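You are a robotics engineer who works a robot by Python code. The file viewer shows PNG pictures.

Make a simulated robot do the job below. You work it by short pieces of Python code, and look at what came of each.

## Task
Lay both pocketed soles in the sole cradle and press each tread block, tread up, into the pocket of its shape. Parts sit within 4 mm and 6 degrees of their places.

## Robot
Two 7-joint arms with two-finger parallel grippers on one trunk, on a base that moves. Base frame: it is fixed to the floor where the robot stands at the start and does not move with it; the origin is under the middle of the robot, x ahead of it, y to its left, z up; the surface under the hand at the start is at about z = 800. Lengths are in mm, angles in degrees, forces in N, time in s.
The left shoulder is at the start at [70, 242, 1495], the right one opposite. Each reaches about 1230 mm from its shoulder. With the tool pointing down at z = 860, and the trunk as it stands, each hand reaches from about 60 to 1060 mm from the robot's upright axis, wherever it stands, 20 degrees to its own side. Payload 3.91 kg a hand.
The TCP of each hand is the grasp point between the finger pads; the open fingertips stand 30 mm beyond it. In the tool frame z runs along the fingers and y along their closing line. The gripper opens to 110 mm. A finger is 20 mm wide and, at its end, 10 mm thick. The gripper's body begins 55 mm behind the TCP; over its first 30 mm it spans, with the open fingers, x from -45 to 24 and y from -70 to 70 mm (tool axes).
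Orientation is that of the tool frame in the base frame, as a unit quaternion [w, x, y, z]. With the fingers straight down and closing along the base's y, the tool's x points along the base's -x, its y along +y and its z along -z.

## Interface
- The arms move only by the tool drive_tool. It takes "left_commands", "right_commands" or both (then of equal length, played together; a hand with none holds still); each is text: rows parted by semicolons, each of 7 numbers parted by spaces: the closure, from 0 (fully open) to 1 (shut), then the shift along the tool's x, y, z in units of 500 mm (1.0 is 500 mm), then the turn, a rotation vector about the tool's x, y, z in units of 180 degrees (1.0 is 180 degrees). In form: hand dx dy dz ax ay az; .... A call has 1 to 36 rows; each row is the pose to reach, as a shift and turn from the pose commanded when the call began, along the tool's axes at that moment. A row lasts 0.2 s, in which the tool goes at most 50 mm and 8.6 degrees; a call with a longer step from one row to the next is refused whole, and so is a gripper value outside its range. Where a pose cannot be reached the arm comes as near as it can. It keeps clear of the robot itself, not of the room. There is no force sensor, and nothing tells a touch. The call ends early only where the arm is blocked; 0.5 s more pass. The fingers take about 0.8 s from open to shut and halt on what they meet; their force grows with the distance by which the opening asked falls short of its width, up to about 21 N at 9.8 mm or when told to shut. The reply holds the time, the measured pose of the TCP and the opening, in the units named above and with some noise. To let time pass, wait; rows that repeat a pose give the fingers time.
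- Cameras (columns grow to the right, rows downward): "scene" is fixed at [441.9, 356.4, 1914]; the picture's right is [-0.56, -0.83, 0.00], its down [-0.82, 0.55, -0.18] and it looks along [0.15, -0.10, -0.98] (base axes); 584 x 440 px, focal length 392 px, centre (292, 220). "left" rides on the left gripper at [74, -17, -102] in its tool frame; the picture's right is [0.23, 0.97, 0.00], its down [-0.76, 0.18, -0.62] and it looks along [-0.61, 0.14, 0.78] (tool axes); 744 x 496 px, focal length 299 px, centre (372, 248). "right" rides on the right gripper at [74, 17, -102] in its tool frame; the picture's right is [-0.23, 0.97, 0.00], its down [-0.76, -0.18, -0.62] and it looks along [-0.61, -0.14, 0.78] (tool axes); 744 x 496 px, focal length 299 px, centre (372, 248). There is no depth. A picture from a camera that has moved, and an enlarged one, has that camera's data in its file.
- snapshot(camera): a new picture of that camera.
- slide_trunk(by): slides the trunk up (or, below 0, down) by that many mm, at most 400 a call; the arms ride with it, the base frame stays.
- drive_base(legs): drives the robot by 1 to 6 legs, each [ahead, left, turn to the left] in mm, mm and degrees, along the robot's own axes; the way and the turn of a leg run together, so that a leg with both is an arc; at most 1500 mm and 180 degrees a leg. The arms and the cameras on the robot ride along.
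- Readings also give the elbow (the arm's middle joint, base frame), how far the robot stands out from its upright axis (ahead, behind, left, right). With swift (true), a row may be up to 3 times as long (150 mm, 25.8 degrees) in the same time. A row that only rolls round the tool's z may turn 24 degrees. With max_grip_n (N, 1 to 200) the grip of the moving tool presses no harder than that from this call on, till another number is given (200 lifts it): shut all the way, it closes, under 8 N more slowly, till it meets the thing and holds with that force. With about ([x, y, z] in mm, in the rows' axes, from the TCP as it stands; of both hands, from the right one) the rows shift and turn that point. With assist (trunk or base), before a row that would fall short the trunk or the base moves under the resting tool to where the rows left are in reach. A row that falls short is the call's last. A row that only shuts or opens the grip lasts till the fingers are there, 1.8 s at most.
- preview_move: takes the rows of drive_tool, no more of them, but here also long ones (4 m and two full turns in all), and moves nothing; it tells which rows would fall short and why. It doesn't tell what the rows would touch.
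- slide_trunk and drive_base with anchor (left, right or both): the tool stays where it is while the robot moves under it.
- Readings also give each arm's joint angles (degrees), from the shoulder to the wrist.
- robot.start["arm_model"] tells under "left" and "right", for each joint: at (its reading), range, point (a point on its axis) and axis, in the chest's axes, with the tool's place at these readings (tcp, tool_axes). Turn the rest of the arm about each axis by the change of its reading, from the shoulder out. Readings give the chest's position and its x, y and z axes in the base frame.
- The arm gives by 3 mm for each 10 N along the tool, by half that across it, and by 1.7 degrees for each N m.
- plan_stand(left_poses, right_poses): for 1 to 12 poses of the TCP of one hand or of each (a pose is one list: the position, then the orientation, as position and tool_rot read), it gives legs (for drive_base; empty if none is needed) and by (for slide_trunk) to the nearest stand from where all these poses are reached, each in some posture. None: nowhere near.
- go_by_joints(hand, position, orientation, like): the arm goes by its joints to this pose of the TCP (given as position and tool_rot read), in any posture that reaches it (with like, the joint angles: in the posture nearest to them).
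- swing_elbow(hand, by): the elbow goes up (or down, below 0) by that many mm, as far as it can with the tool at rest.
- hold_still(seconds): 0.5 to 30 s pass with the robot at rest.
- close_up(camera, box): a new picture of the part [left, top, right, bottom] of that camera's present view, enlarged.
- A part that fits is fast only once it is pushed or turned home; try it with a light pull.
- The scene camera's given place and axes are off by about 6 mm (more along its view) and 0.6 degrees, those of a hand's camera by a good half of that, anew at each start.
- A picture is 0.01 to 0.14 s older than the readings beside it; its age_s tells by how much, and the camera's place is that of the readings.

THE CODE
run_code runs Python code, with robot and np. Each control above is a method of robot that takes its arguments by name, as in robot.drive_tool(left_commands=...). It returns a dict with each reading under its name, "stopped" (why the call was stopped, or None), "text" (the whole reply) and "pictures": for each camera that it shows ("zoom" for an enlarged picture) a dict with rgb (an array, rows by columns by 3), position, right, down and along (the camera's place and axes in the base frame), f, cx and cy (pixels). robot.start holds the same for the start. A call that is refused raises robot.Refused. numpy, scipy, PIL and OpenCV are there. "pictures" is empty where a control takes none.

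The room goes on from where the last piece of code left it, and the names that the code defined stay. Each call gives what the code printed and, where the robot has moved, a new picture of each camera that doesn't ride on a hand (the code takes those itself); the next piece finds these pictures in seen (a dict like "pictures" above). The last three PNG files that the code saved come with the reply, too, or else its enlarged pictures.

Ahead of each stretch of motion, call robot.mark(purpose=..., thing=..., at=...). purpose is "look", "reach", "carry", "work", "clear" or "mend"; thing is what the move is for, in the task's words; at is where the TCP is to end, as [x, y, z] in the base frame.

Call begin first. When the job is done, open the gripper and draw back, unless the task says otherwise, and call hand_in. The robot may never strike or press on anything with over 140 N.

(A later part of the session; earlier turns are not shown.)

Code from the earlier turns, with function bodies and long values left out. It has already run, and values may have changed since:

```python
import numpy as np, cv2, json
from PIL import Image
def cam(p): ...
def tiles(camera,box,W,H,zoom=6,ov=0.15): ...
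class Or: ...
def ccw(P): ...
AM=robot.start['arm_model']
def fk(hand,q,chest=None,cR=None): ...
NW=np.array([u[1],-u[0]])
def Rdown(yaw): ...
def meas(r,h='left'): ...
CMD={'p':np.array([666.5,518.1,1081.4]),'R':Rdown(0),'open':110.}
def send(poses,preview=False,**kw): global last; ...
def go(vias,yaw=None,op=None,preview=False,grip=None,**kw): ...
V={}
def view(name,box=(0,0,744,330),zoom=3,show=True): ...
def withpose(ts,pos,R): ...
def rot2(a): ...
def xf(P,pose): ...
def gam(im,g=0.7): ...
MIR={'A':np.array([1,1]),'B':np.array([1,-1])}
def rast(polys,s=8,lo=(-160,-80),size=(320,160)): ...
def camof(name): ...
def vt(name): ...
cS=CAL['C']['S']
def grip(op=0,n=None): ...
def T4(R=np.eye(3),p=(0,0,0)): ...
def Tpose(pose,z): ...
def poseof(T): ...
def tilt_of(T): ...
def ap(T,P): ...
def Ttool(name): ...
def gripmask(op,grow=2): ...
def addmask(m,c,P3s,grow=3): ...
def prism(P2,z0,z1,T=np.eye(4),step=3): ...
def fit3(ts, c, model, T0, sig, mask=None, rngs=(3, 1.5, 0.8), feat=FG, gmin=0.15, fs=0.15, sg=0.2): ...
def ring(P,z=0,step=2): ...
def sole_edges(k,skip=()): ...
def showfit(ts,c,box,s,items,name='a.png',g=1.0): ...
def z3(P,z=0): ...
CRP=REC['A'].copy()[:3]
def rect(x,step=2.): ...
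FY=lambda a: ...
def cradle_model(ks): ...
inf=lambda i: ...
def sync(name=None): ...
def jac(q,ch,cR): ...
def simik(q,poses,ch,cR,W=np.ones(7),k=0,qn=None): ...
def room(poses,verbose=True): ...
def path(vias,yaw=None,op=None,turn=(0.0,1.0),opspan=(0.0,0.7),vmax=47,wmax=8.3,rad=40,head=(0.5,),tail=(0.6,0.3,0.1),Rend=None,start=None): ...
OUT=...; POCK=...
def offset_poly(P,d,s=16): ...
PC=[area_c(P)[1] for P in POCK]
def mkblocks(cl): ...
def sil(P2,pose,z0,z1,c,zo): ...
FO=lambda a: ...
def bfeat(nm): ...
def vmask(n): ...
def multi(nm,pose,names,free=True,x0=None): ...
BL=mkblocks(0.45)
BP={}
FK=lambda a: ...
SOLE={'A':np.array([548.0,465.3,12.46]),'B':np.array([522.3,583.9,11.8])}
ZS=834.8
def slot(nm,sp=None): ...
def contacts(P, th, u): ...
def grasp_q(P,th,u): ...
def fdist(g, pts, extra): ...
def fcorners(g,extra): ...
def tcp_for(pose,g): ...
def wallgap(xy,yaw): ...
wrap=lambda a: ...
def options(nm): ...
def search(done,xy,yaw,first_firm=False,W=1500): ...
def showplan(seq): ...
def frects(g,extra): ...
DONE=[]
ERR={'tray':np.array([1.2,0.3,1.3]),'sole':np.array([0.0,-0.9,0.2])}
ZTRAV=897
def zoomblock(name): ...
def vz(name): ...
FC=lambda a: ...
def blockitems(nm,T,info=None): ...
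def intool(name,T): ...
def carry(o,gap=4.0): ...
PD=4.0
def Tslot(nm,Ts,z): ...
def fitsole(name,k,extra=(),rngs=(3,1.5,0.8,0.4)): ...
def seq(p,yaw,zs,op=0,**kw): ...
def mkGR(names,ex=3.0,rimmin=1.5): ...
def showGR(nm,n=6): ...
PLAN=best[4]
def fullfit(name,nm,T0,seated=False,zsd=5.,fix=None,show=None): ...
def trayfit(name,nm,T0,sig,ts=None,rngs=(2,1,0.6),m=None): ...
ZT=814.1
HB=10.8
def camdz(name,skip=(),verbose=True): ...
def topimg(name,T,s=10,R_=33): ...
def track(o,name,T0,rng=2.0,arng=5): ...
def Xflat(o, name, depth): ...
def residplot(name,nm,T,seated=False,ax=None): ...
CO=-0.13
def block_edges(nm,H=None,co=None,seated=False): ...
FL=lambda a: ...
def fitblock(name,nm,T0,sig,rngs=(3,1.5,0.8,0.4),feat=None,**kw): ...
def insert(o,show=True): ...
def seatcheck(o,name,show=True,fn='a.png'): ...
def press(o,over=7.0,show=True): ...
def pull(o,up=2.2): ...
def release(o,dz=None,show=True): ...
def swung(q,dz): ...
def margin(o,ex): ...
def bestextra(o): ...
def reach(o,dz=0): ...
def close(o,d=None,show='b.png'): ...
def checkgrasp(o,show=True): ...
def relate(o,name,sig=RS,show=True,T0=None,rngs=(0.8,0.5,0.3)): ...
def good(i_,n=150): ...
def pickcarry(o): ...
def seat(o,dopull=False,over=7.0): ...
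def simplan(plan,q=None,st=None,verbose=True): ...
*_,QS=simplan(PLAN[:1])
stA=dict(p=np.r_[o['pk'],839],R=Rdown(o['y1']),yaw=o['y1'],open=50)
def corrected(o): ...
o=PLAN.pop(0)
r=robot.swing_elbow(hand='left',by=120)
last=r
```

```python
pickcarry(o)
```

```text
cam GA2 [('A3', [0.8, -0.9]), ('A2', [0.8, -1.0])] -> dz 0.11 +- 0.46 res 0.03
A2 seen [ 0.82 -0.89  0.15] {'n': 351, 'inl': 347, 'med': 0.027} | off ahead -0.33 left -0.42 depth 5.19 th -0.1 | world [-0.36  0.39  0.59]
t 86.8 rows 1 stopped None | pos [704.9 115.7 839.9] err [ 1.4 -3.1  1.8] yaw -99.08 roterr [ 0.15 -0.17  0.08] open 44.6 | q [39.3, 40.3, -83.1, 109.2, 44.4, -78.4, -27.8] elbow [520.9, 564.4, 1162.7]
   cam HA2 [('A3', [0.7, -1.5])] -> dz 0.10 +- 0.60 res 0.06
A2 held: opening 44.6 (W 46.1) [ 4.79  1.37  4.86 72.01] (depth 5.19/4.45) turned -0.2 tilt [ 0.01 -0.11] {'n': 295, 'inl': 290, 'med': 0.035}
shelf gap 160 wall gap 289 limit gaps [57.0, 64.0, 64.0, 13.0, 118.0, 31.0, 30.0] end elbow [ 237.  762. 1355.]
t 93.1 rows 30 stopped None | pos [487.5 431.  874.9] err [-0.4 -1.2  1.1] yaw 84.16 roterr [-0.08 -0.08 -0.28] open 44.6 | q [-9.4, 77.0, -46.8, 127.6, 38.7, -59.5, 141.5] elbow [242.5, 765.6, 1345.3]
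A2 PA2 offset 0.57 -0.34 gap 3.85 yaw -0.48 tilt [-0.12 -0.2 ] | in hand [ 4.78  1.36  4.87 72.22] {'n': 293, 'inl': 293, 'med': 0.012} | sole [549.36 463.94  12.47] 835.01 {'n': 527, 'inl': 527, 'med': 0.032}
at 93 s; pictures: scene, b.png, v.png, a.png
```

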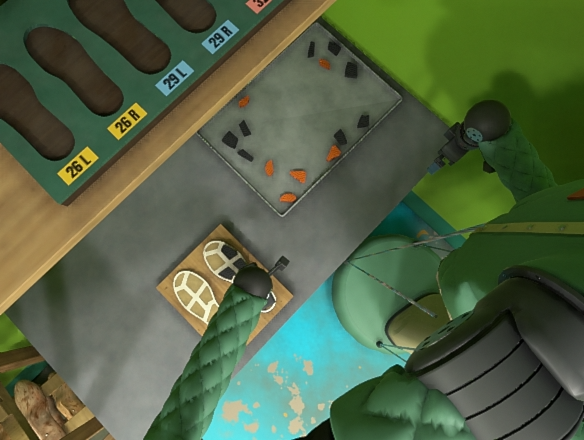

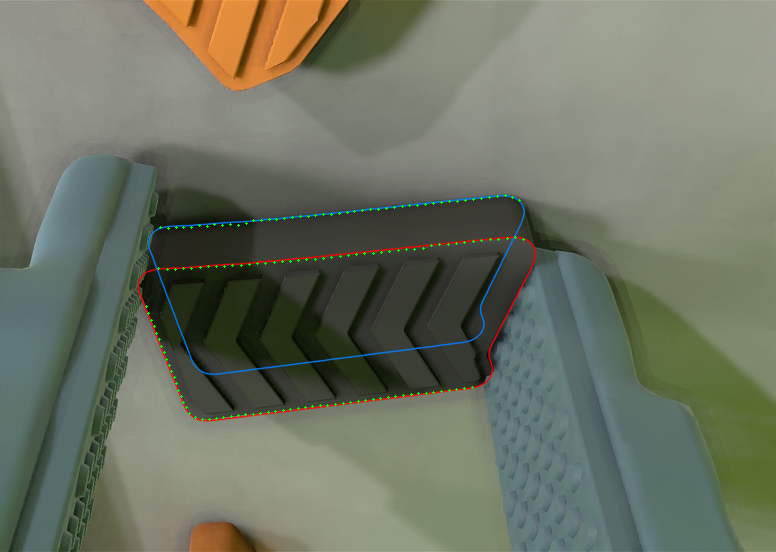

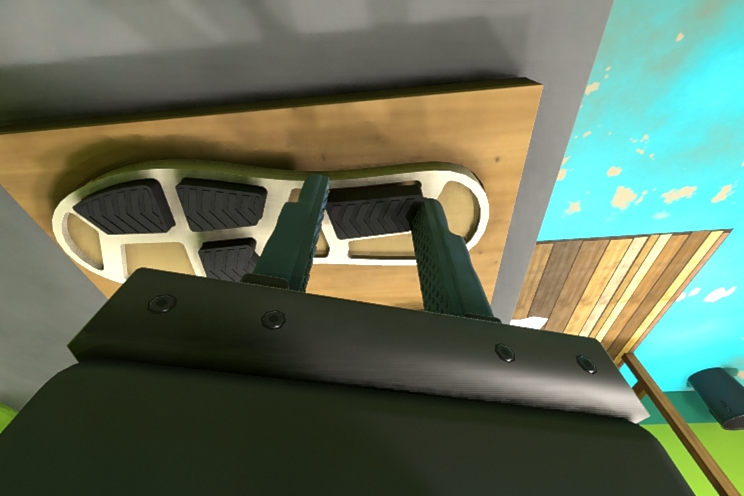

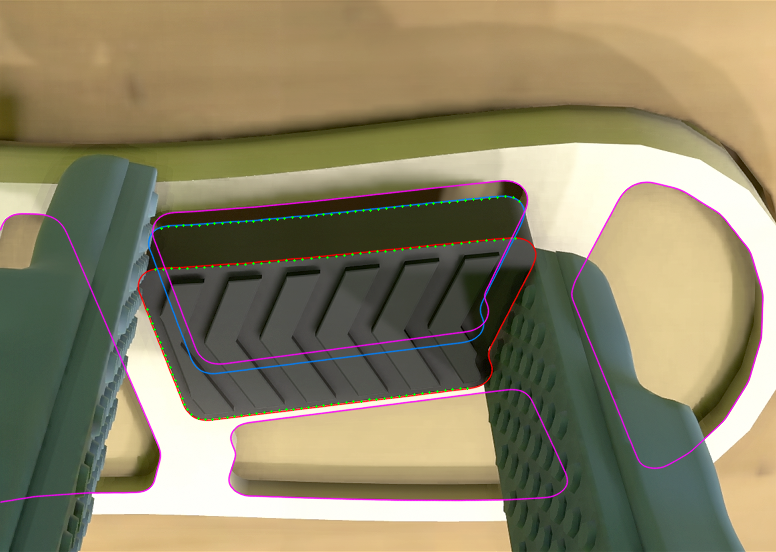

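```python
def scenecheck(show=False):
    tt=withpose(tiles('scene',[205,25,400,212],584,440),cS['pos'],cS['R']); bad=[]
    for nm in BP:
        if nm in DONE: continue
        T,i_=trayfit('S',nm,Tpose(BP[nm],ZT),[1,1,.01,.01,.01,2],ts=tt,rngs=(1.5,0.8,0.8)); d=np.r_[poseof(T)[:2]-BP[nm][:2],wrap(poseof(T)[2]-BP[nm][2])]
        if i_['inl']<115 or np.abs(d).max()>0.7: bad.append((nm,d.round(1).tolist(),inf(i_)))
    print('tray check:',bad or 'all as mapped')
    if show or bad:
        O2=Or(tt,630,1060,-220,320,ZT,2.2); im=gam(O2.im,0.6).copy()
        for nm,po in BP.items():
            if nm not in DONE: O2.draw(im,xf(BL[nm],po),(255,0,0))
        Image.fromarray(im).save('c.png')
    return bad
seat(o); bad=scenecheck(); print(bestextra(PLAN[0]))
```

```text
t 94.2 rows 4 stopped None | pos [487.1 431.6 869. ] err [-0.4 -0.9  2. ] yaw 84.73 roterr [-0.16  0.01 -0.19] open 44.6 | q [-9.5, 76.5, -46.8, 127.0, 38.5, -59.3, 141.7] elbow [237.9, 761.5, 1342.7]
A2 entered: xy [-0.07 -0.05] depth 1.73 yaw 0.03 | in hand [ 4.8   1.35  4.87 72.18] {'n': 199, 'inl': 199, 'med': 0.009} | moved minus commanded [-0.2   0.03  1.22] | sole [549.48 464.67  12.41] 834.74 {'n': 508, 'inl': 508, 'med': 0.034}
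t 94.9 rows 3 stopped None | pos [487.7 431.6 866.4] err [ 0.2 -0.9  7.5] yaw 84.73 roterr [ 0.08 -0.08 -0.19] open 44.6 | q [-9.5, 76.2, -46.8, 126.6, 38.2, -59.3, 141.6] elbow [239.6, 760.6, 1338.9]
A2 JA2 in pocket: xy [0.21 0.12] depth 4.05 yaw 0.18 tilt [-0.06 -0.26] | in hand [ 4.7   1.35  5.06 72.04] {'n': 199, 'inl': 199, 'med': 0.013} | sole [549.96 464.25  12.46] 834.63 [0.08 0.03] {'n': 509, 'inl': 509, 'med': 0.03}
   depth by travel 4.22, give [-0.    0.21  6.83] = 23 N, tips above sole 1.77
t 96.1 rows 3 stopped None | pos [488.1 431.2 866.4] err [ 0.6 -1.3  1.1] yaw 84.73 roterr [-0.08  0.08 -0.19] open 49.6 | q [-9.5, 76.3, -46.8, 126.7, 38.4, -59.3, 141.6] elbow [239.6, 760.6, 1338.9]
A2 LA2 in pocket: xy [0.03 0.16] depth 3.94 yaw 0.21 tilt [-0.07 -0.36] | in hand [ 5.11  1.84  5.24 71.99] {'n': 233, 'inl': 233, 'med': 0.015} | sole [549.9  464.49  12.55] 834.55 [ 0.02 -0.  ] {'n': 524, 'inl': 524, 'med': 0.034}
   depth by travel 4.34, give [ 0.34 -0.29  0.37] = 1 N, tips above sole 1.65
tray check: all as mapped
(np.float64(3.5), np.float64(3.4394352683593827))
at 96 s; pictures: scene, a.png
```

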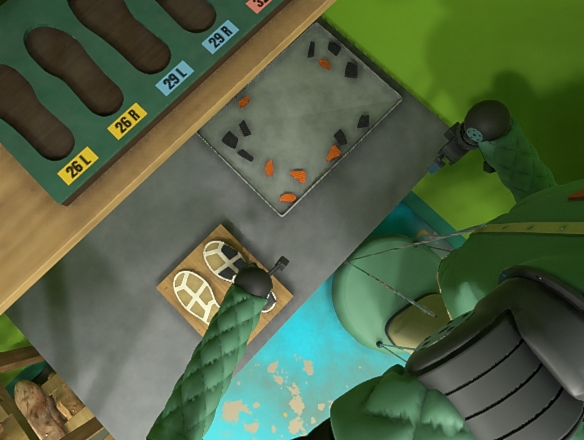

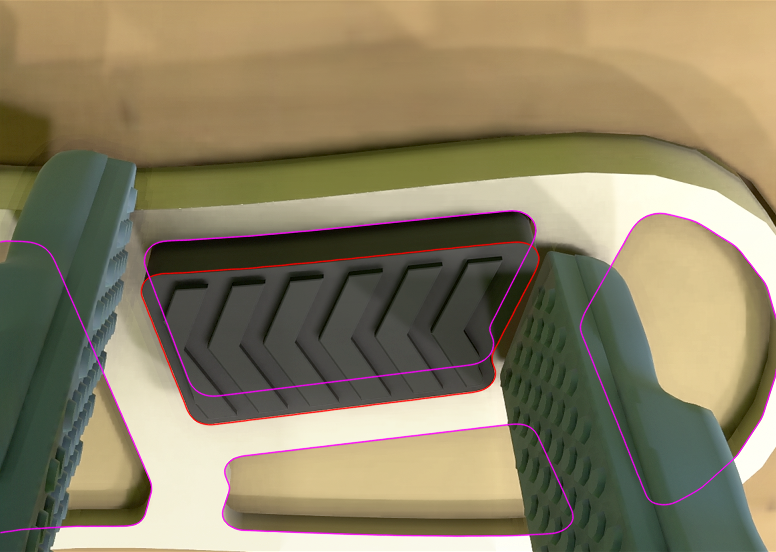

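```python
def close(o,d=None,show='b.png'):
    nm=o['nm']
    if d is None: r=grip(0)
    else:
        p=CMD['p']+d; R=CMD['R'].copy(); op=CMD['open']
        rows=[(p-[0,0,d[2]*0.7],R,op),(p-[0,0,d[2]*0.25],R,op)] if abs(d[2])>4 else []
        r=send(rows+[(p,R,op),(p,R,0)])
    v=view('H'+nm,zoom=3,show=False); dz,sd=camdz('H'+nm,skip=(nm,))
    dH=ZT+dz-(Ttool('H'+nm)[2,3]-30); dG=intool('G'+nm,o['Tg'])[2]-(0 if d is None else d[2]); w=1/sd**2/(1/sd**2+1/(o['sdG']**2+(0.3 if d is None else 0.6)**2)); dep=w*dH+(1-w)*dG
    T0=o['Tg'].copy(); T0[2,3]=Ttool('H'+nm)[2,3]-30+dep; T,i_=fitblock('H'+nm,nm,T0,[2,2,0.02,.15,.15,4],rngs=(2.5,1.5,1.0,0.6,0.35))
    # with clean edges the block's own size also tells its depth
    T,i_=fitblock('H'+nm,nm,T,[2,2,0.12,.15,.15,4],rngs=(0.5,0.35)); o['X']=np.linalg.inv(Ttool('H'+nm))@T
    print(nm,'held: opening %.1f (W %.1f)'%(r['left_opening'],o['g']['W']),intool('H'+nm,T).round(2),'(depth %.2f/%.2f)'%(dG,dH),'turned %.1f'%wrap(poseof(T)[2]-poseof(o['Tg'])[2]),'tilt',tilt_of(T).round(2),inf(i_))
    if show: showfit(vz('H'+nm),camof('H'+nm),np.array([290,135,484,273]),3.2,blockitems(nm,T,i_),g=0.7,name=show)
    return T,i_
def carry(o,gap=4.0):
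    nm=o['nm']; X=o['X']; sl=slot(nm); Tw=T4(Rdown(0))@X; yb=poseof(Tw)[2]; y2=o['y2']+wrap(sl[2]-yb-o['y2'])
    off=Rdown(y2)@X[:3,3]; tgt=np.r_[sl[:2],ZS+gap+HB]-off; t=tgt-ERR['sole']; c=CMD['p'].copy()
    robot.mark(purpose='carry',thing='tread block '+nm+' to its pocket',at=[round(float(x),1) for x in tgt-[0,0,gap+4]])
    zt_=ZTRAV+8; L=np.linalg.norm(t[:2]-c[:2])+2*zt_-c[2]-t[2]
    kw=dict(yaw=y2,turn=(22/L,1-35/L),rad=28,head=(0.3,0.6),tail=(0.6,0.3,0.14,0.07,0.04,0.02))
    vias=[[c[0],c[1],zt_-10],[t[0],t[1],zt_],t]
    poses,_=path(vias,**kw); ws,wg,lim=room(poses)
    assert ws>20 and wg>-3 and lim.min()>3 and len(poses)<=36
    r=go(vias,**kw); return view('P'+nm,zoom=3,show=False)
def fetch():
    global o
    o=PLAN[0]; o['dz']=0 if bestextra(o)[1]>=4.2 else 9.5; reach(o,dz=o['dz']); PLAN.pop(0); pickcarry(o)
fetch()
```

```text
A6 finger room 3.4 mm (opening +3.5 a side)
shelf gap 210 wall gap 20 limit gaps [57.0, 28.0, 80.0, 14.0, 123.0, 20.0, 30.0] end elbow [ 602.  254. 1101.]
t 101.5 rows 22 stopped None | pos [ 895.7 -150.   850.2] err [ 0.2 -1.9  2.3] yaw 28.38 roterr [-0.08 -0.14 -0.08] open 52.6 | q [41.5, 5.8, -68.0, 72.7, 39.7, -86.7, 86.8] elbow [606.6, 263.2, 1099.6]
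   cam GA6 [('A6', [-0.1, -0.1])] -> dz -0.02 +- 0.58 res 0.00
A6 seen [-0.04 -0.03  0.07] {'n': 267, 'inl': 236, 'med': 0.05} | off ahead 0.02 left 0.70 depth -6.19 th -0.2 | world [ -0.28   0.59 -10.79]
Traceback (most recent call last):
  File "code81", line 30, in <module>
    fetch()
    ~~~~~^^
  File "code81", line 29, in fetch
    o=PLAN[0]; o['dz']=0 if bestextra(o)[1]>=4.2 else 9.5; reach(o,dz=o['dz']); PLAN.pop(0); pickcarry(o)
                                                                                             ~~~~~~~~~^^^
  File "code75", line 4, in pickcarry
    T,a=checkgrasp(o); e=o['e']; assert good(o['ig'],200) and abs(o['eth'])<2.5,'block not as expected'
                                        ^^^^^^^^^^^^^^^^^^^^^^^^^^^^^^^^^^^^^^^
AssertionError: block not as expected
at 102 s; pictures: scene, a.png
```

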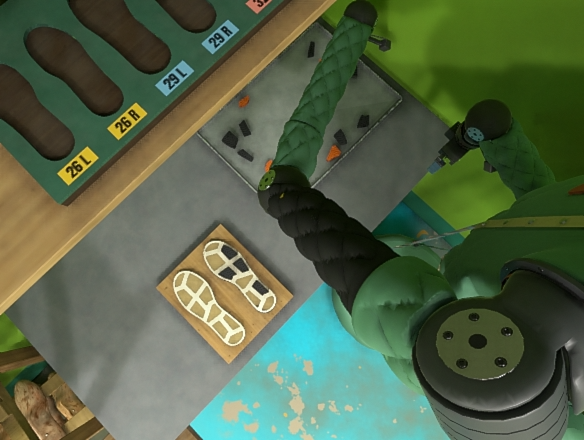

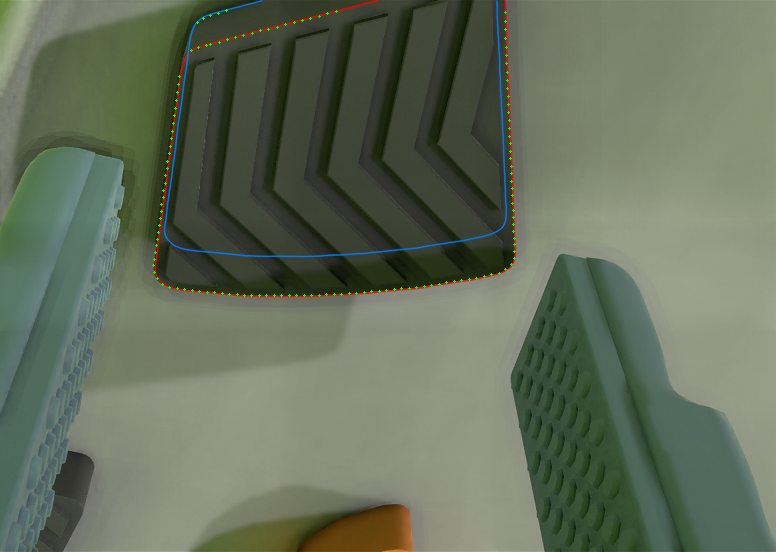

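```python
def zoomblock(name):
    v=V[name]; v['z']=[cam(robot.close_up(camera='left',box=[x,y,x+124,y+83])['pictures']['zoom']) for y in(75,135,195) for x in(280,372)]
zoomblock('GA6')
def good(i_,n=150): return i_['n']>=n and i_['inl']>0.85*i_['n'] and i_['med']<0.065
pickcarry(o)
```

```text
cam GA6 [('A6', [-0.1, -0.1])] -> dz -0.02 +- 0.58 res 0.00
A6 seen [-0.04 -0.03  0.18] {'n': 373, 'inl': 339, 'med': 0.061} | off ahead 0.02 left 0.71 depth -6.19 th -0.3 | world [ -0.29   0.6  -10.79]
t 103.4 rows 4 stopped None | pos [ 895.3 -149.2  838.8] err [ 0.  -1.7  1.7] yaw 28.24 roterr [ 0.14 -0.08 -0.22] open 44.4 | q [41.1, 5.5, -68.1, 71.5, 39.4, -86.0, 86.3] elbow [607.7, 260.4, 1098.7]
   cam HA6 [] -> dz 0.00 +- 0.60 res 0.00
A6 held: opening 44.4 (W 46.0) [-11.78  -1.84   5.37  59.75] (depth 4.60/5.63) turned -0.2 tilt [-0.07  0.33] {'n': 303, 'inl': 303, 'med': 0.031}
shelf gap 146 wall gap 20 limit gaps [67.0, 29.0, 79.0, 26.0, 107.0, 21.0, 59.0] end elbow [ 264.  753. 1339.]
t 108.8 rows 23 stopped None | pos [617.5 511.9 875.4] err [-1.1 -0.9  2. ] yaw 72.27 roterr [-0.09 -0.07  0.02] open 44.4 | q [1.4, 75.1, -44.1, 114.4, 54.5, -60.6, 112.4] elbow [272.2, 758.3, 1329.7]
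A6 PA6 offset -0.71 0.94 gap 5.04 yaw -0.12 tilt [-0.28  0.24] | in hand [-11.85  -1.86   5.39  59.8 ] {'n': 304, 'inl': 304, 'med': 0.032} | sole [549.41 463.59  12.5 ] 835.05 {'n': 495, 'inl': 495, 'med': 0.018}
at 109 s; pictures: scene, b.png, a.png
```

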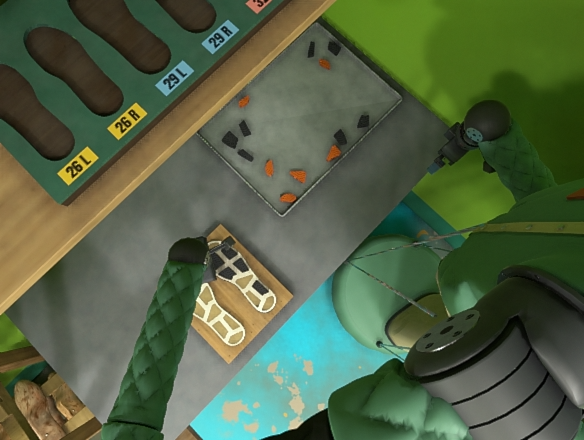

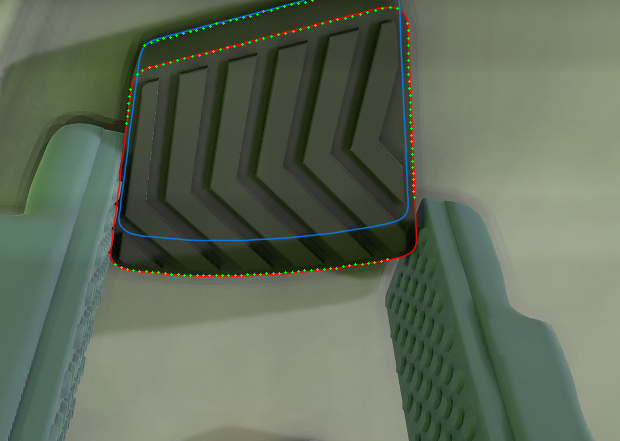

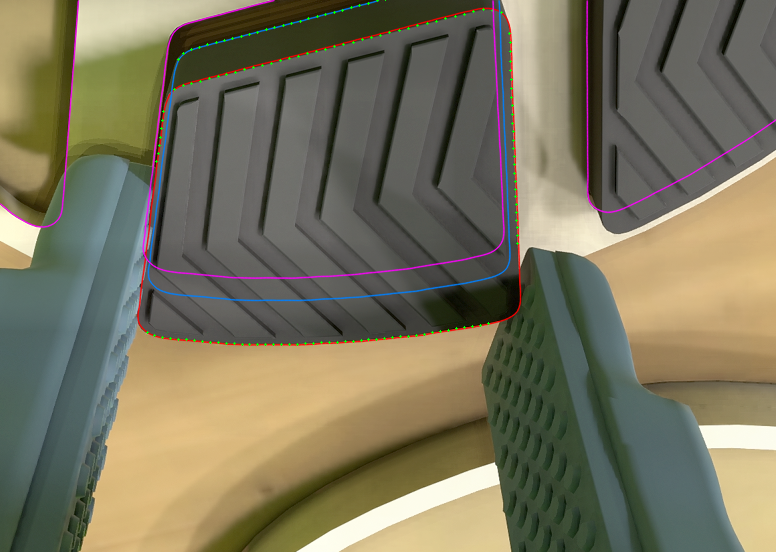

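```python
seat(o,dopull=True); bad=scenecheck()
```

```text
t 109.8 rows 4 stopped None | pos [619.9 510.1 867.5] err [ 0.8 -2.   2.1] yaw 72.27 roterr [-0.16  0.02 -0.1 ] open 44.4 | q [1.5, 74.3, -44.2, 113.7, 54.2, -60.6, 112.1] elbow [272.3, 754.6, 1327.0]
A6 entered: xy [ 0.2  -0.86] depth 1.06 yaw -0.07 | in hand [-11.95  -1.53   5.39  59.69] {'n': 224, 'inl': 213, 'med': 0.026} | moved minus commanded [ 0.77 -0.88  2.01] | sole [550.66 463.38  12.58] 833.36 {'n': 430, 'inl': 430, 'med': 0.016}
Traceback (most recent call last):
  File "code83", line 2, in <module>
    seat(o,dopull=True); bad=scenecheck()
    ~~~~^^^^^^^^^^^^^^^
  File "code76", line 4, in seat
    dep,lag=insert(o,show=False); assert dep>1.6 and lag[2]<1.6,'did not enter'
                                         ^^^^^^^^^^^^^^^^^^^^^^
AssertionError: did not enter
at 110 s; pictures: scene, 1007_zoom.png, 1008_zoom.png, 1009_zoom.png
```

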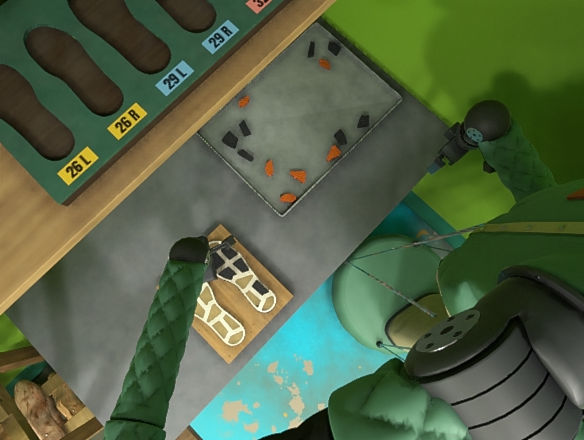

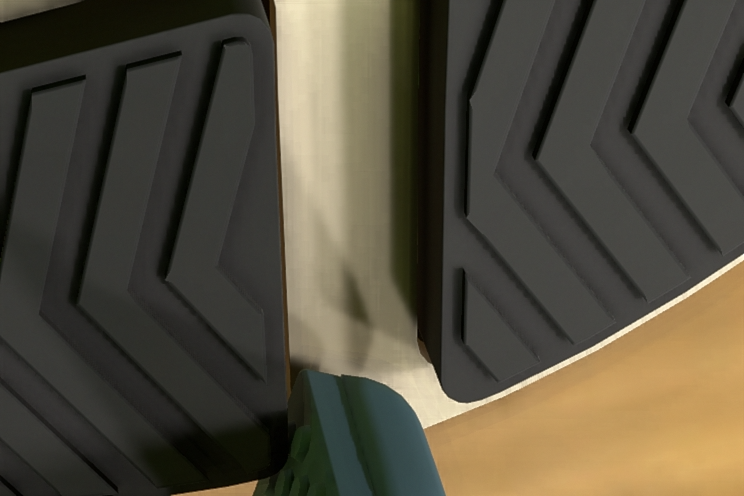

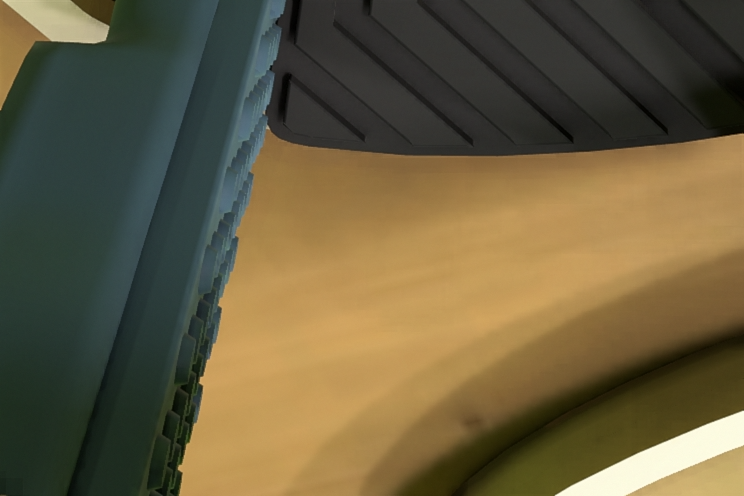

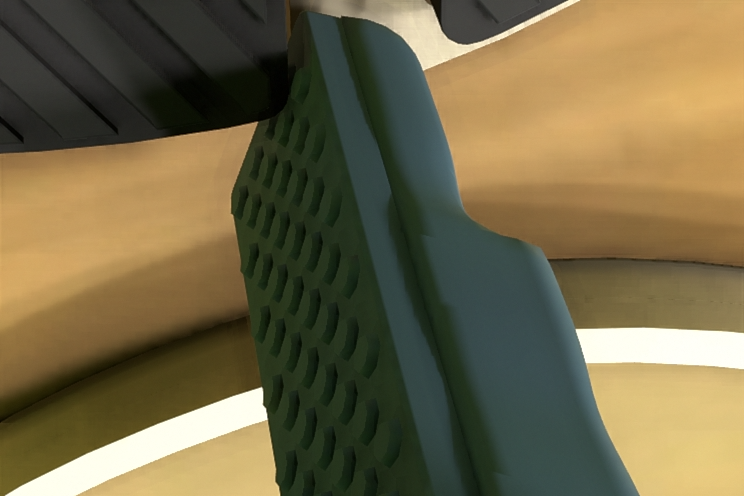

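```python
def corrected(o):
    d,dy=o['d'],o['dy']; arm=(ap(o['Tb'],[0,0,-HB])-Ttool(o['name'])[:3,3])[:2]; n=np.linalg.norm(d[:2]); k=1-min(0.45*n,0.55)/max(n,1e-6)
    sh=-d[:2]*k-(rot2(-dy)@arm-arm); return CMD['p']+np.r_[sh,0],CMD['yaw']-dy
def entered(o,name,show=True):
    nm=o['nm']; view(name,zoom=3,show=False); Ts,is_=fitsole(name,nm[0],[(nm,Tpose(slot(nm),ZS+HB-PD))]); Tb,ib=fitblock(name,nm,Ttool(name)@np.linalg.inv(Ttool(o['name']))@o['Tb'],(1,1,0.03,.5,.5,2),rngs=(0.8,0.5,0.3),seated=True)
    rel=np.linalg.inv(Tslot(nm,Ts,0))@Tb; bot=ap(rel,[0,0,-HB]); h=o['hist']; pt=ap(np.linalg.inv(Ts),Ttool(name)[:3,3])@Ts[:3,:3].T; h.append((name,pt,CMD['p'].copy(),CMD['yaw']))
    lag=(pt-h[0][1])-(CMD['p']-h[0][2])
    print(nm,'entered: xy',bot[:2].round(2),'depth %.2f yaw %.2f tilt'%(-bot[2],poseof(rel)[2]),tilt_of(rel).round(2),'| in hand',intool(name,Tb).round(2),inf(ib),'| moved minus commanded',lag.round(2),'| sole',poseof(Ts).round(2),round(Ts[2,3],2),inf(is_))
    if show: showfit(vz(name),camof(name),np.array([290,105,484,273]),3.5,[(ap(Tb,z3(BL[nm])),(255,0,0),'l')]+[(ap(Ts,z3(P*MIR[nm[0]])),(255,0,255),'l') for P in POCK],g=0.7)
    o['in']=-bot[2]; o['lag']=lag; o['Tb_in']=Tb; o['Ts_in']=Ts; o['bot']=bot; return -bot[2],lag
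def insert(o,show=True):
    nm=o['nm']; p,yw=corrected(o); gp=o['d'][2]
    robot.mark(purpose='work',thing='press tread block %s into its pocket'%nm,at=[round(float(x),1) for x in p+ERR['sole']-[0,0,gp+4]])
    r=seq(p,yw,[-max(gp-2.3,0),-(gp-0.9),-(gp+0.8),-(gp+3.0)]); return entered(o,'I'+nm,show)
def nudge(o,k=0.8):
    nm=o['nm']; rel=np.linalg.inv(Tslot(nm,o['Ts_in'],0))@o['Tb_in']; sh=-k*(o['Ts_in'][:3,:3]@np.r_[ap(rel,[0,0,-HB])[:2],0]); sh[2]=0; p=CMD['p'].copy(); R=CMD['R'].copy(); up=o['lag'][2]+0.4
    robot.mark(purpose='mend',thing='tread block %s, caught on the edge of its pocket'%nm,at=[round(float(x),1) for x in p+sh+ERR['sole']])
    send([(p+sh*0.6+[0,0,up],R,0),(p+sh+[0,0,up],R,0),(p+sh+[0,0,up*0.5],R,0),(p+sh,R,0)]); r=entered(o,'N'+nm)
    robot.mark(purpose='work',thing='press tread block %s into its pocket'%nm,at=[round(float(x),1) for x in p+sh+ERR['sole']-[0,0,1]]); return r
dep,lag=nudge(o)
```

```text
t 110.8 rows 4 stopped None | pos [619.5 510.4 867. ] err [ 0.7 -2.3  1.6] yaw 72.27 roterr [-0.18 -0.14 -0.1 ] open 44.4 | q [1.4, 74.3, -44.2, 113.7, 54.1, -60.5, 112.1] elbow [269.4, 755.2, 1325.1]
A6 entered: xy [ 0.2  -0.52] depth 1.55 yaw -0.22 tilt [-0.5   0.13] | in hand [-11.84  -1.84   5.39  59.89] {'n': 226, 'inl': 226, 'med': 0.012} | moved minus commanded [ 0.67 -1.24  1.5 ] | sole [550.68 463.42  12.53] 833.39 {'n': 432, 'inl': 432, 'med': 0.018}
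at 111 s; pictures: scene, a.png
```

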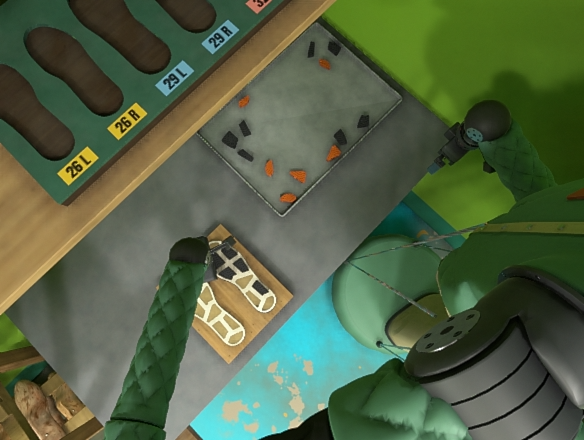

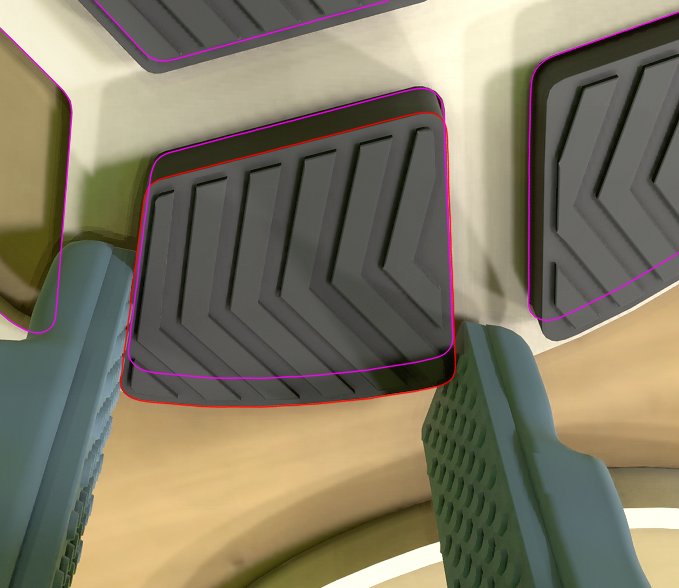

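```python
for n in('PA6','IA6','NA6'):
    c=camof(n); m=gripmask(44.4)
    for b in DONE+['A6']: m=addmask(m,c,prism(BL[b],6,-7,Tpose(slot(b),ZS+HB-PD),step=6),grow=6)
    TA,ia=fit3(vt(n),c,sole_edges('A',[2,4,5,6,7]),Tpose(SOLE['A'],ZS),[2,2,2,1,1,.5],m,rngs=(2,1,0.5,0.3),fs=0.1)
    m=addmask(m,c,[ap(TA,z3(OUT))]); TB_,ib=fit3(vt(n),c,sole_edges('B'),Tpose(SOLE['B'],ZS),[2,2,2,.1,.1,.5],m,rngs=(2,1,0.5,0.3),fs=0.1)
    m=addmask(m,c,prism(OUT,0,-12,TA)+prism(OUT*MIR['B'],0,-12,TB_)); Tc,ic=fit3(vt(n),c,cradle_model(''),Tpose(CRP,822.8),[2,2,2,.05,.05,.2],m,rngs=(3,1.5,0.6),feat=FY,gmin=0.1)
    print(n,Ttool(n)[:3,3].round(2),'A',poseof(TA).round(2),TA[2,3].round(2),tilt_of(TA).round(2),inf(ia),'| B',poseof(TB_).round(2),TB_[2,3].round(2),inf(ib),'| cradle',poseof(Tc).round(2),Tc[2,3].round(2),inf(ic))
_=showfit(vt(n),c,np.array([0,0,744,330]),2,[(ia['E'],(255,0,0),'p'),(ib['E'],(0,0,255),'p'),(ic['E'],(0,255,0),'p')],g=0.8)
```

```text
PA6 [617.28 511.98 875.39] A [549.44 463.59  12.51] 835.09 [ 0.13 -0.09] {'n': 453, 'inl': 453, 'med': 0.014} | B [522.66 583.43  11.83] 835.19 {'n': 767, 'inl': 767, 'med': 0.036} | cradle [547.75 464.81  12.41] 823.59 {'n': 133, 'inl': 133, 'med': 0.035}
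IA6 [619.81 510.18 867.68] A [550.66 463.39  12.58] 833.37 [-0.01 -0.15] {'n': 429, 'inl': 429, 'med': 0.013} | B [523.73 583.24  11.92] 833.28 {'n': 705, 'inl': 705, 'med': 0.038} | cradle [549.36 464.56  12.5 ] 821.58 {'n': 116, 'inl': 116, 'med': 0.013}
NA6 [619.42 510.5  867.2 ] A [550.69 463.43  12.53] 833.41 [ 0.01 -0.2 ] {'n': 431, 'inl': 431, 'med': 0.014} | B [523.79 583.32  11.9 ] 833.21 {'n': 703, 'inl': 703, 'med': 0.032} | cradle [549.41 464.59  12.47] 821.52 {'n': 114, 'inl': 114, 'med': 0.01}
at 111 s; pictures: a.png
```

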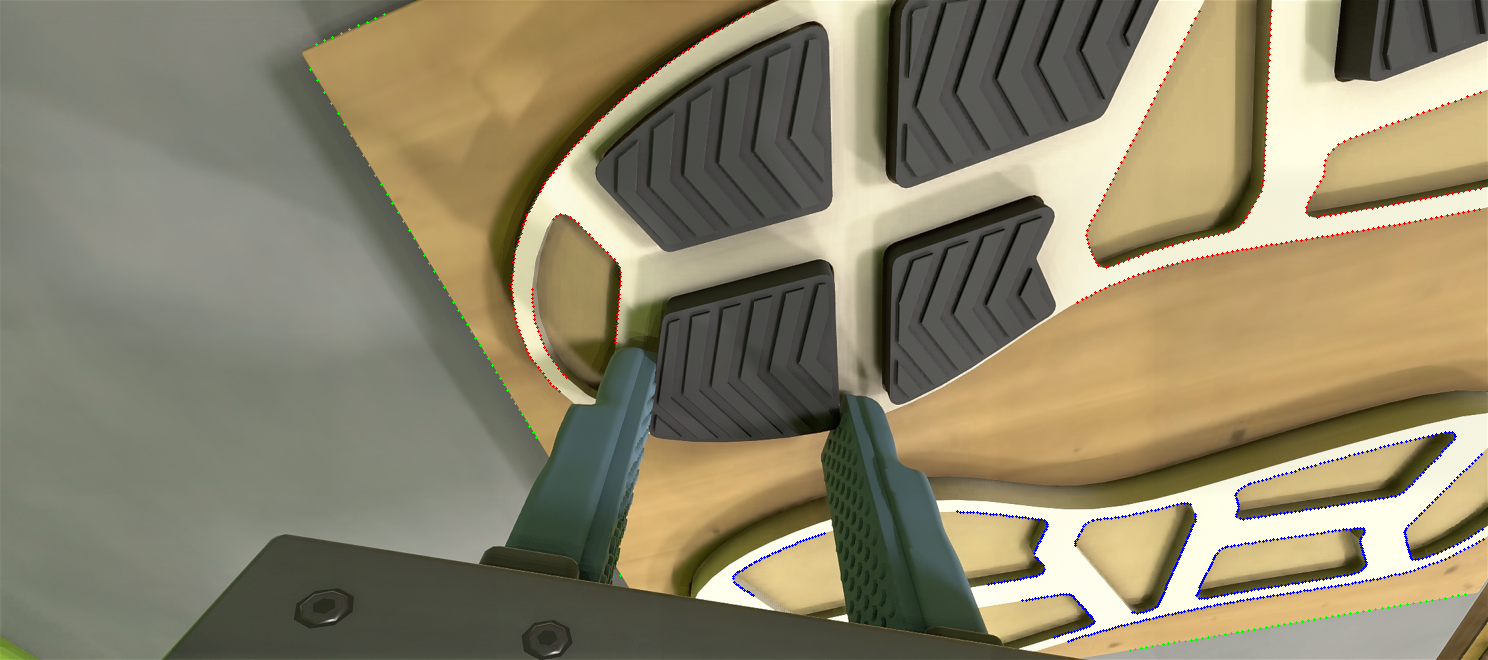

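```python
def finish(o,dopull=False,over=7.0):
    press(o,over=over); assert o['seat']>3.3 and o['lagp'][2]>5.5,'press not as expected'
    if dopull:
        assert pull(o)<0.7; release(o,dz=-2.3)
    else: release(o)
def seat(o,dopull=False,over=7.0):
    assert good(o['ib'],100) and good(o['isole'],150) and np.hypot(*o['d'][:2])<4.5 and abs(o['dy'])<4
    dep,lag=insert(o); assert dep>0.9,'did not enter'
    finish(o,dopull,over)
finish(o,dopull=True); bad=scenecheck()
```

```text
t 111.5 rows 3 stopped None | pos [618.1 510.6 865.2] err [-0.5 -2.4  7.8] yaw 72.27 roterr [ 0.   0.  -0.1] open 44.4 | q [2.7, 74.4, -45.8, 113.3, 54.0, -60.3, 112.3] elbow [274.1, 753.6, 1324.8]
A6 JA6 in pocket: xy [0.03 0.15] depth 4.01 yaw -0.16 tilt [-0.01 -0.31] | in hand [-11.97  -1.92   6.18  59.81] {'n': 225, 'inl': 225, 'med': 0.015} | sole [549.58 463.11  12.5 ] 834.71 [ 0.05 -0.03] {'n': 422, 'inl': 422, 'med': 0.02}
   depth by travel 4.77, give [ 0.69 -0.85  6.18] = 21 N, tips above sole 0.53
t 112.6 rows 3 stopped None | pos [617.5 510.4 867.4] err [-1.1 -2.6  1.6] yaw 72.27 roterr [-0.02 -0.16 -0.1 ] open 44.4 | q [2.4, 74.8, -45.6, 113.8, 54.0, -60.1, 112.7] elbow [274.2, 755.0, 1328.7]
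pull: sole z 836.88 (was 834.71) [-0.   -0.41] {'n': 425, 'inl': 425, 'med': 0.014} tips above sole 0.80 (pressed 0.53) FAST
t 113.3 rows 2 stopped None | pos [619.2 512.4 865.7] err [ 0.6 -0.6  2.2] yaw 72.27 roterr [ 0.07 -0.09 -0.1 ] open 49.5 | q [2.5, 74.6, -45.7, 113.5, 54.0, -60.1, 112.5] elbow [274.9, 756.8, 1323.5]
A6 LA6 in pocket: xy [-0.01 -0.24] depth 3.27 yaw -0.09 tilt [ 0.1 -0.4] | in hand [-12.14  -1.61   6.69  59.76] {'n': 287, 'inl': 287, 'med': 0.02} | sole [550.06 465.06  12.51] 834.75 [ 0. -0.] {'n': 410, 'inl': 410, 'med': 0.014}
   depth by travel 4.45, give [ 1.   -1.19  0.42] = 1 N, tips above sole 0.85
tray check: all as mapped
at 113 s; pictures: scene, a.png
```

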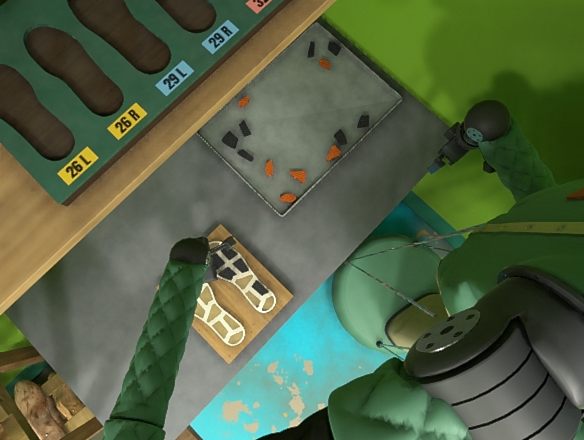

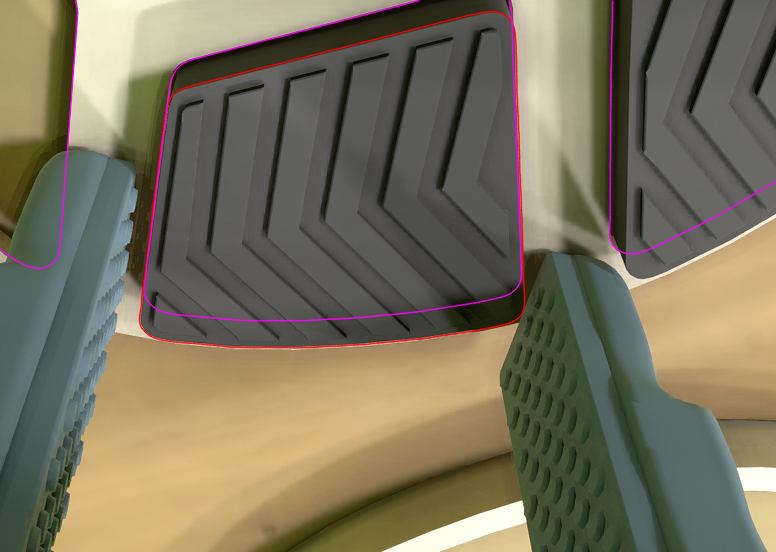

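```python
fetch()
```

```text
A8 finger room 6.0 mm (opening +6.0 a side)
shelf gap 149 wall gap 19 limit gaps [69.0, 50.0, 86.0, 28.0, 108.0, 29.0, 60.0] end elbow [ 577.  457. 1137.]
t 117.2 rows 18 stopped None | pos [983.3 171.6 840.6] err [ 0.9 -2.4  2.2] yaw 16.44 roterr [0.11 0.02 0.05] open 55.6 | q [41.5, 27.3, -60.9, 74.9, 48.5, -81.2, 56.1] elbow [581.9, 462.4, 1135.2]
   cam GA8 [('B6', [0.8, 0.5]), ('B2', [0.8, 0.1]), ('A8', [1.2, -0.5])] -> dz 0.79 +- 0.27 res 0.16
A8 seen [ 0.81 -0.6  -0.1 ] {'n': 298, 'inl': 298, 'med': 0.041} | off ahead 0.03 left 0.26 depth 4.57 th 0.0 | world [-0.05  0.26 -0.03]
t 118.4 rows 1 stopped None | pos [982.9 171.7 840.6] err [ 0.5 -2.3  2.2] yaw 16.44 roterr [-0.02  0.11  0.05] open 42.6 | q [41.4, 27.3, -60.8, 74.9, 48.7, -81.2, 56.0] elbow [581.4, 463.5, 1136.0]
   cam HA8 [('B6', [0.5, 0.6]), ('B2', [0.6, 0.2])] -> dz 0.35 +- 0.44 res 0.09
A8 held: opening 42.6 (W 43.5) [  1.42   0.57   4.28 164.77] (depth 4.57/3.75) turned 0.3 tilt [-0.1  -0.16] {'n': 271, 'inl': 271, 'med': 0.048}
shelf gap 77 wall gap 19 limit gaps [108.0, 51.0, 58.0, 30.0, 104.0, 31.0, 36.0] end elbow [ 353.  753. 1372.]
t 125.1 rows 32 stopped None | pos [657.7 485.2 875.9] err [ 0.2 -1.7  1.8] yaw 177.48 roterr [ 0.11 -0.23  0.2 ] open 42.6 | q [42.0, 75.2, -87.5, 112.7, 57.1, -55.8, -134.8] elbow [356.7, 755.1, 1363.9]
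A8 PA8 offset 0.33 -2.79 gap 4.77 yaw 0.07 tilt [-0.37 -0.09] | in hand [  1.4    0.6    4.29 164.71] {'n': 272, 'inl': 272, 'med': 0.025} | sole [550.34 466.62  12.67] 834.56 {'n': 26, 'inl': 26, 'med': 0.081}
at 125 s; pictures: scene, b.png, a.png
```

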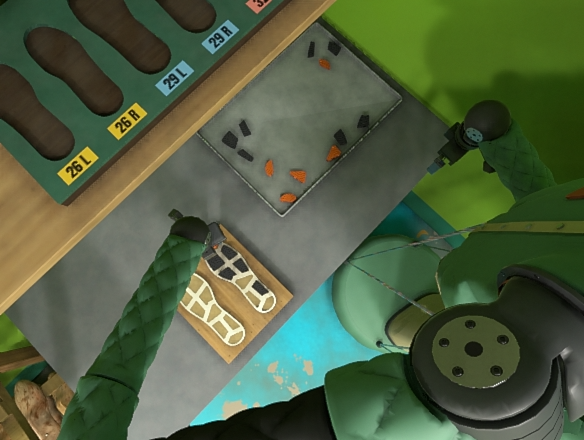

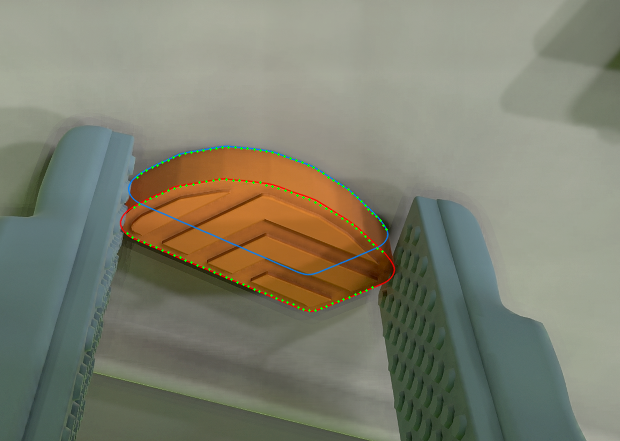

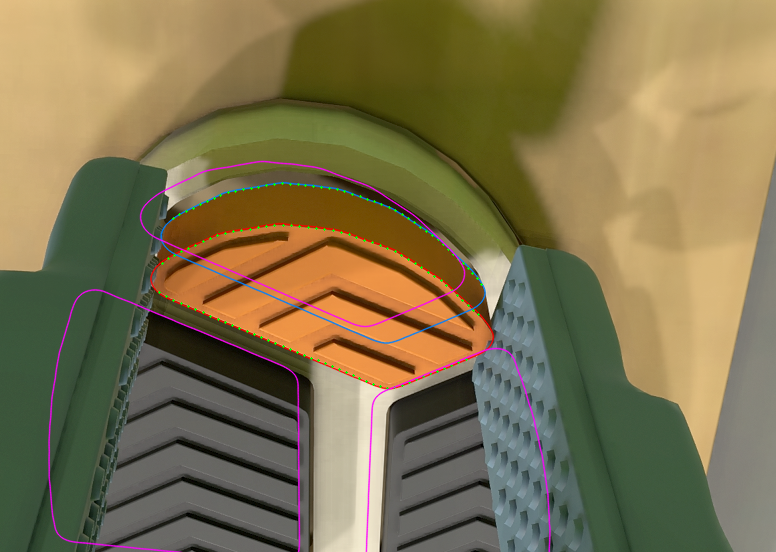

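```python
from matplotlib.path import Path as MPath
```

```text
Traceback (most recent call last):
  File "code88", line 2, in <module>
    from matplotlib.path import Path as MPath
ModuleNotFoundError: No module named 'matplotlib'
at 125 s; pictures: none, as the robot has not moved
```

```python
def sole_full(k,fine):
    seated=[b for b in DONE if b[0]==k]; S_=6; lo=np.array([-160,-80]); occ=rast([BL[b]+PC[int(b[1])]*MIR[k] for b in seated],S_,lo,(320,160)) if seated else np.zeros((160*S_,320*S_),np.uint8)
    occ=cv2.erode(occ,np.ones((5,5),np.uint8)); occ2=cv2.dilate(occ,np.ones((17,17),np.uint8))
    look=lambda M,P:M[np.clip(((P[:,1]-lo[1])*S_).astype(int),0,M.shape[0]-1),np.clip(((P[:,0]-lo[0])*S_).astype(int),0,M.shape[1]-1)]>0
    def model(T,c):
        cc=ap(np.linalg.inv(T),c['pos']); L=[]
        def add(P,N,Tn,ok,sg): L.append((P[ok],N[ok],Tn[ok],np.full(ok.sum(),sg,float)))
        for i in range(9):
            P,N,Tn=ring(ccw(POCK[i]*MIR[k])); s=((P-cc)*N).sum(1)/abs(cc[2])
            if k+str(i) in seated:
                add(P,N,Tn,s<-0.1,1)
                if fine:
                    P,N,Tn=ring(BL[k+str(i)]+PC[i]*MIR[k],z=HB-PD,step=4); P=P+N*CO; s=((P-cc)*N).sum(1)/abs(cc[2]); add(P,N,Tn,(s>0.15)&(s<0.75),1)
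            else: add(P,N,Tn,(s<0.02)|(s>0.25),1)
        P,N,Tn=ring(ccw(OUT*MIR[k]),step=1); s=((P-cc)*N).sum(1)/abs(cc[2]); add(P,N,Tn,(s>0)|((s<-0.15)&fine),-1)
        P,N,Tn,sg=[np.concatenate([l[j] for l in L]) for j in range(4)]; hid=np.zeros(len(P),bool); low=P[:,2]<1
        for z in(3.5,5.5,8): hid|=low&look(occ2 if z==8 else occ,P+(cc-P)*((z-P[:,2])/(cc[2]-P[:,2]))[:,None])
        return P[~hid],N[~hid],Tn[~hid],sg[~hid]
    return model
def fitsole(name,k,extra=(),rngs=(3,1.5,0.8,0.4),T0=None,sig=(2,2,1.5,.12,.12,.5)):
    c=camof(name); m=gripmask(V[name]['open'])
    for nm,T in extra: m=addmask(m,c,prism(BL[nm],1.3,-HB if T[2,3]>ZS+HB-1 else -HB+PD,T,step=4),grow=2)
    ot='B' if k=='A' else 'A'; m=addmask(m,c,[ap(Tpose(SOLE[ot],ZS),z3(OUT*MIR[ot]))])
    for b in DONE:
        if b[0]==ot: m=addmask(m,c,prism(BL[b],1.5,-HB+PD,Tpose(slot(b),ZS+HB-PD),step=6),grow=5)
    ts=vt(name)+([] if 'z' not in V[name] else vz(name)*3); T0=Tpose(SOLE[k],ZS) if T0 is None else T0
    T,i_=fit3(ts,c,sole_full(k,False),T0,sig,m,rngs=[r for r in rngs if r>0.5],fs=0.1)
    return fit3(ts,c,sole_full(k,True),T,sig,m,rngs=(0.6,0.35),feat=FL,gmin=0.06,fs=0.07,sg=0.13)
d,dy=relate(o,'PA8',show=False)
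_=showfit(vt('PA8'),camof('PA8'),np.array([200,120,560,330]),3.6,[(o['isole']['E'],(0,255,0),'p')]+[(ap(o['Ts'],z3(P)),(255,0,255),'l') for P in POCK[8:]],g=0.7)
```

```text
A8 PA8 offset 1.25 -0.18 gap 4.75 yaw 0.32 tilt [-0.42 -0.08] | in hand [  1.4    0.6    4.29 164.71] {'n': 272, 'inl': 272, 'med': 0.025} | sole [549.33 464.49  12.42] 834.68 {'n': 192, 'inl': 190, 'med': 0.051}
at 125 s; pictures: a.png
```

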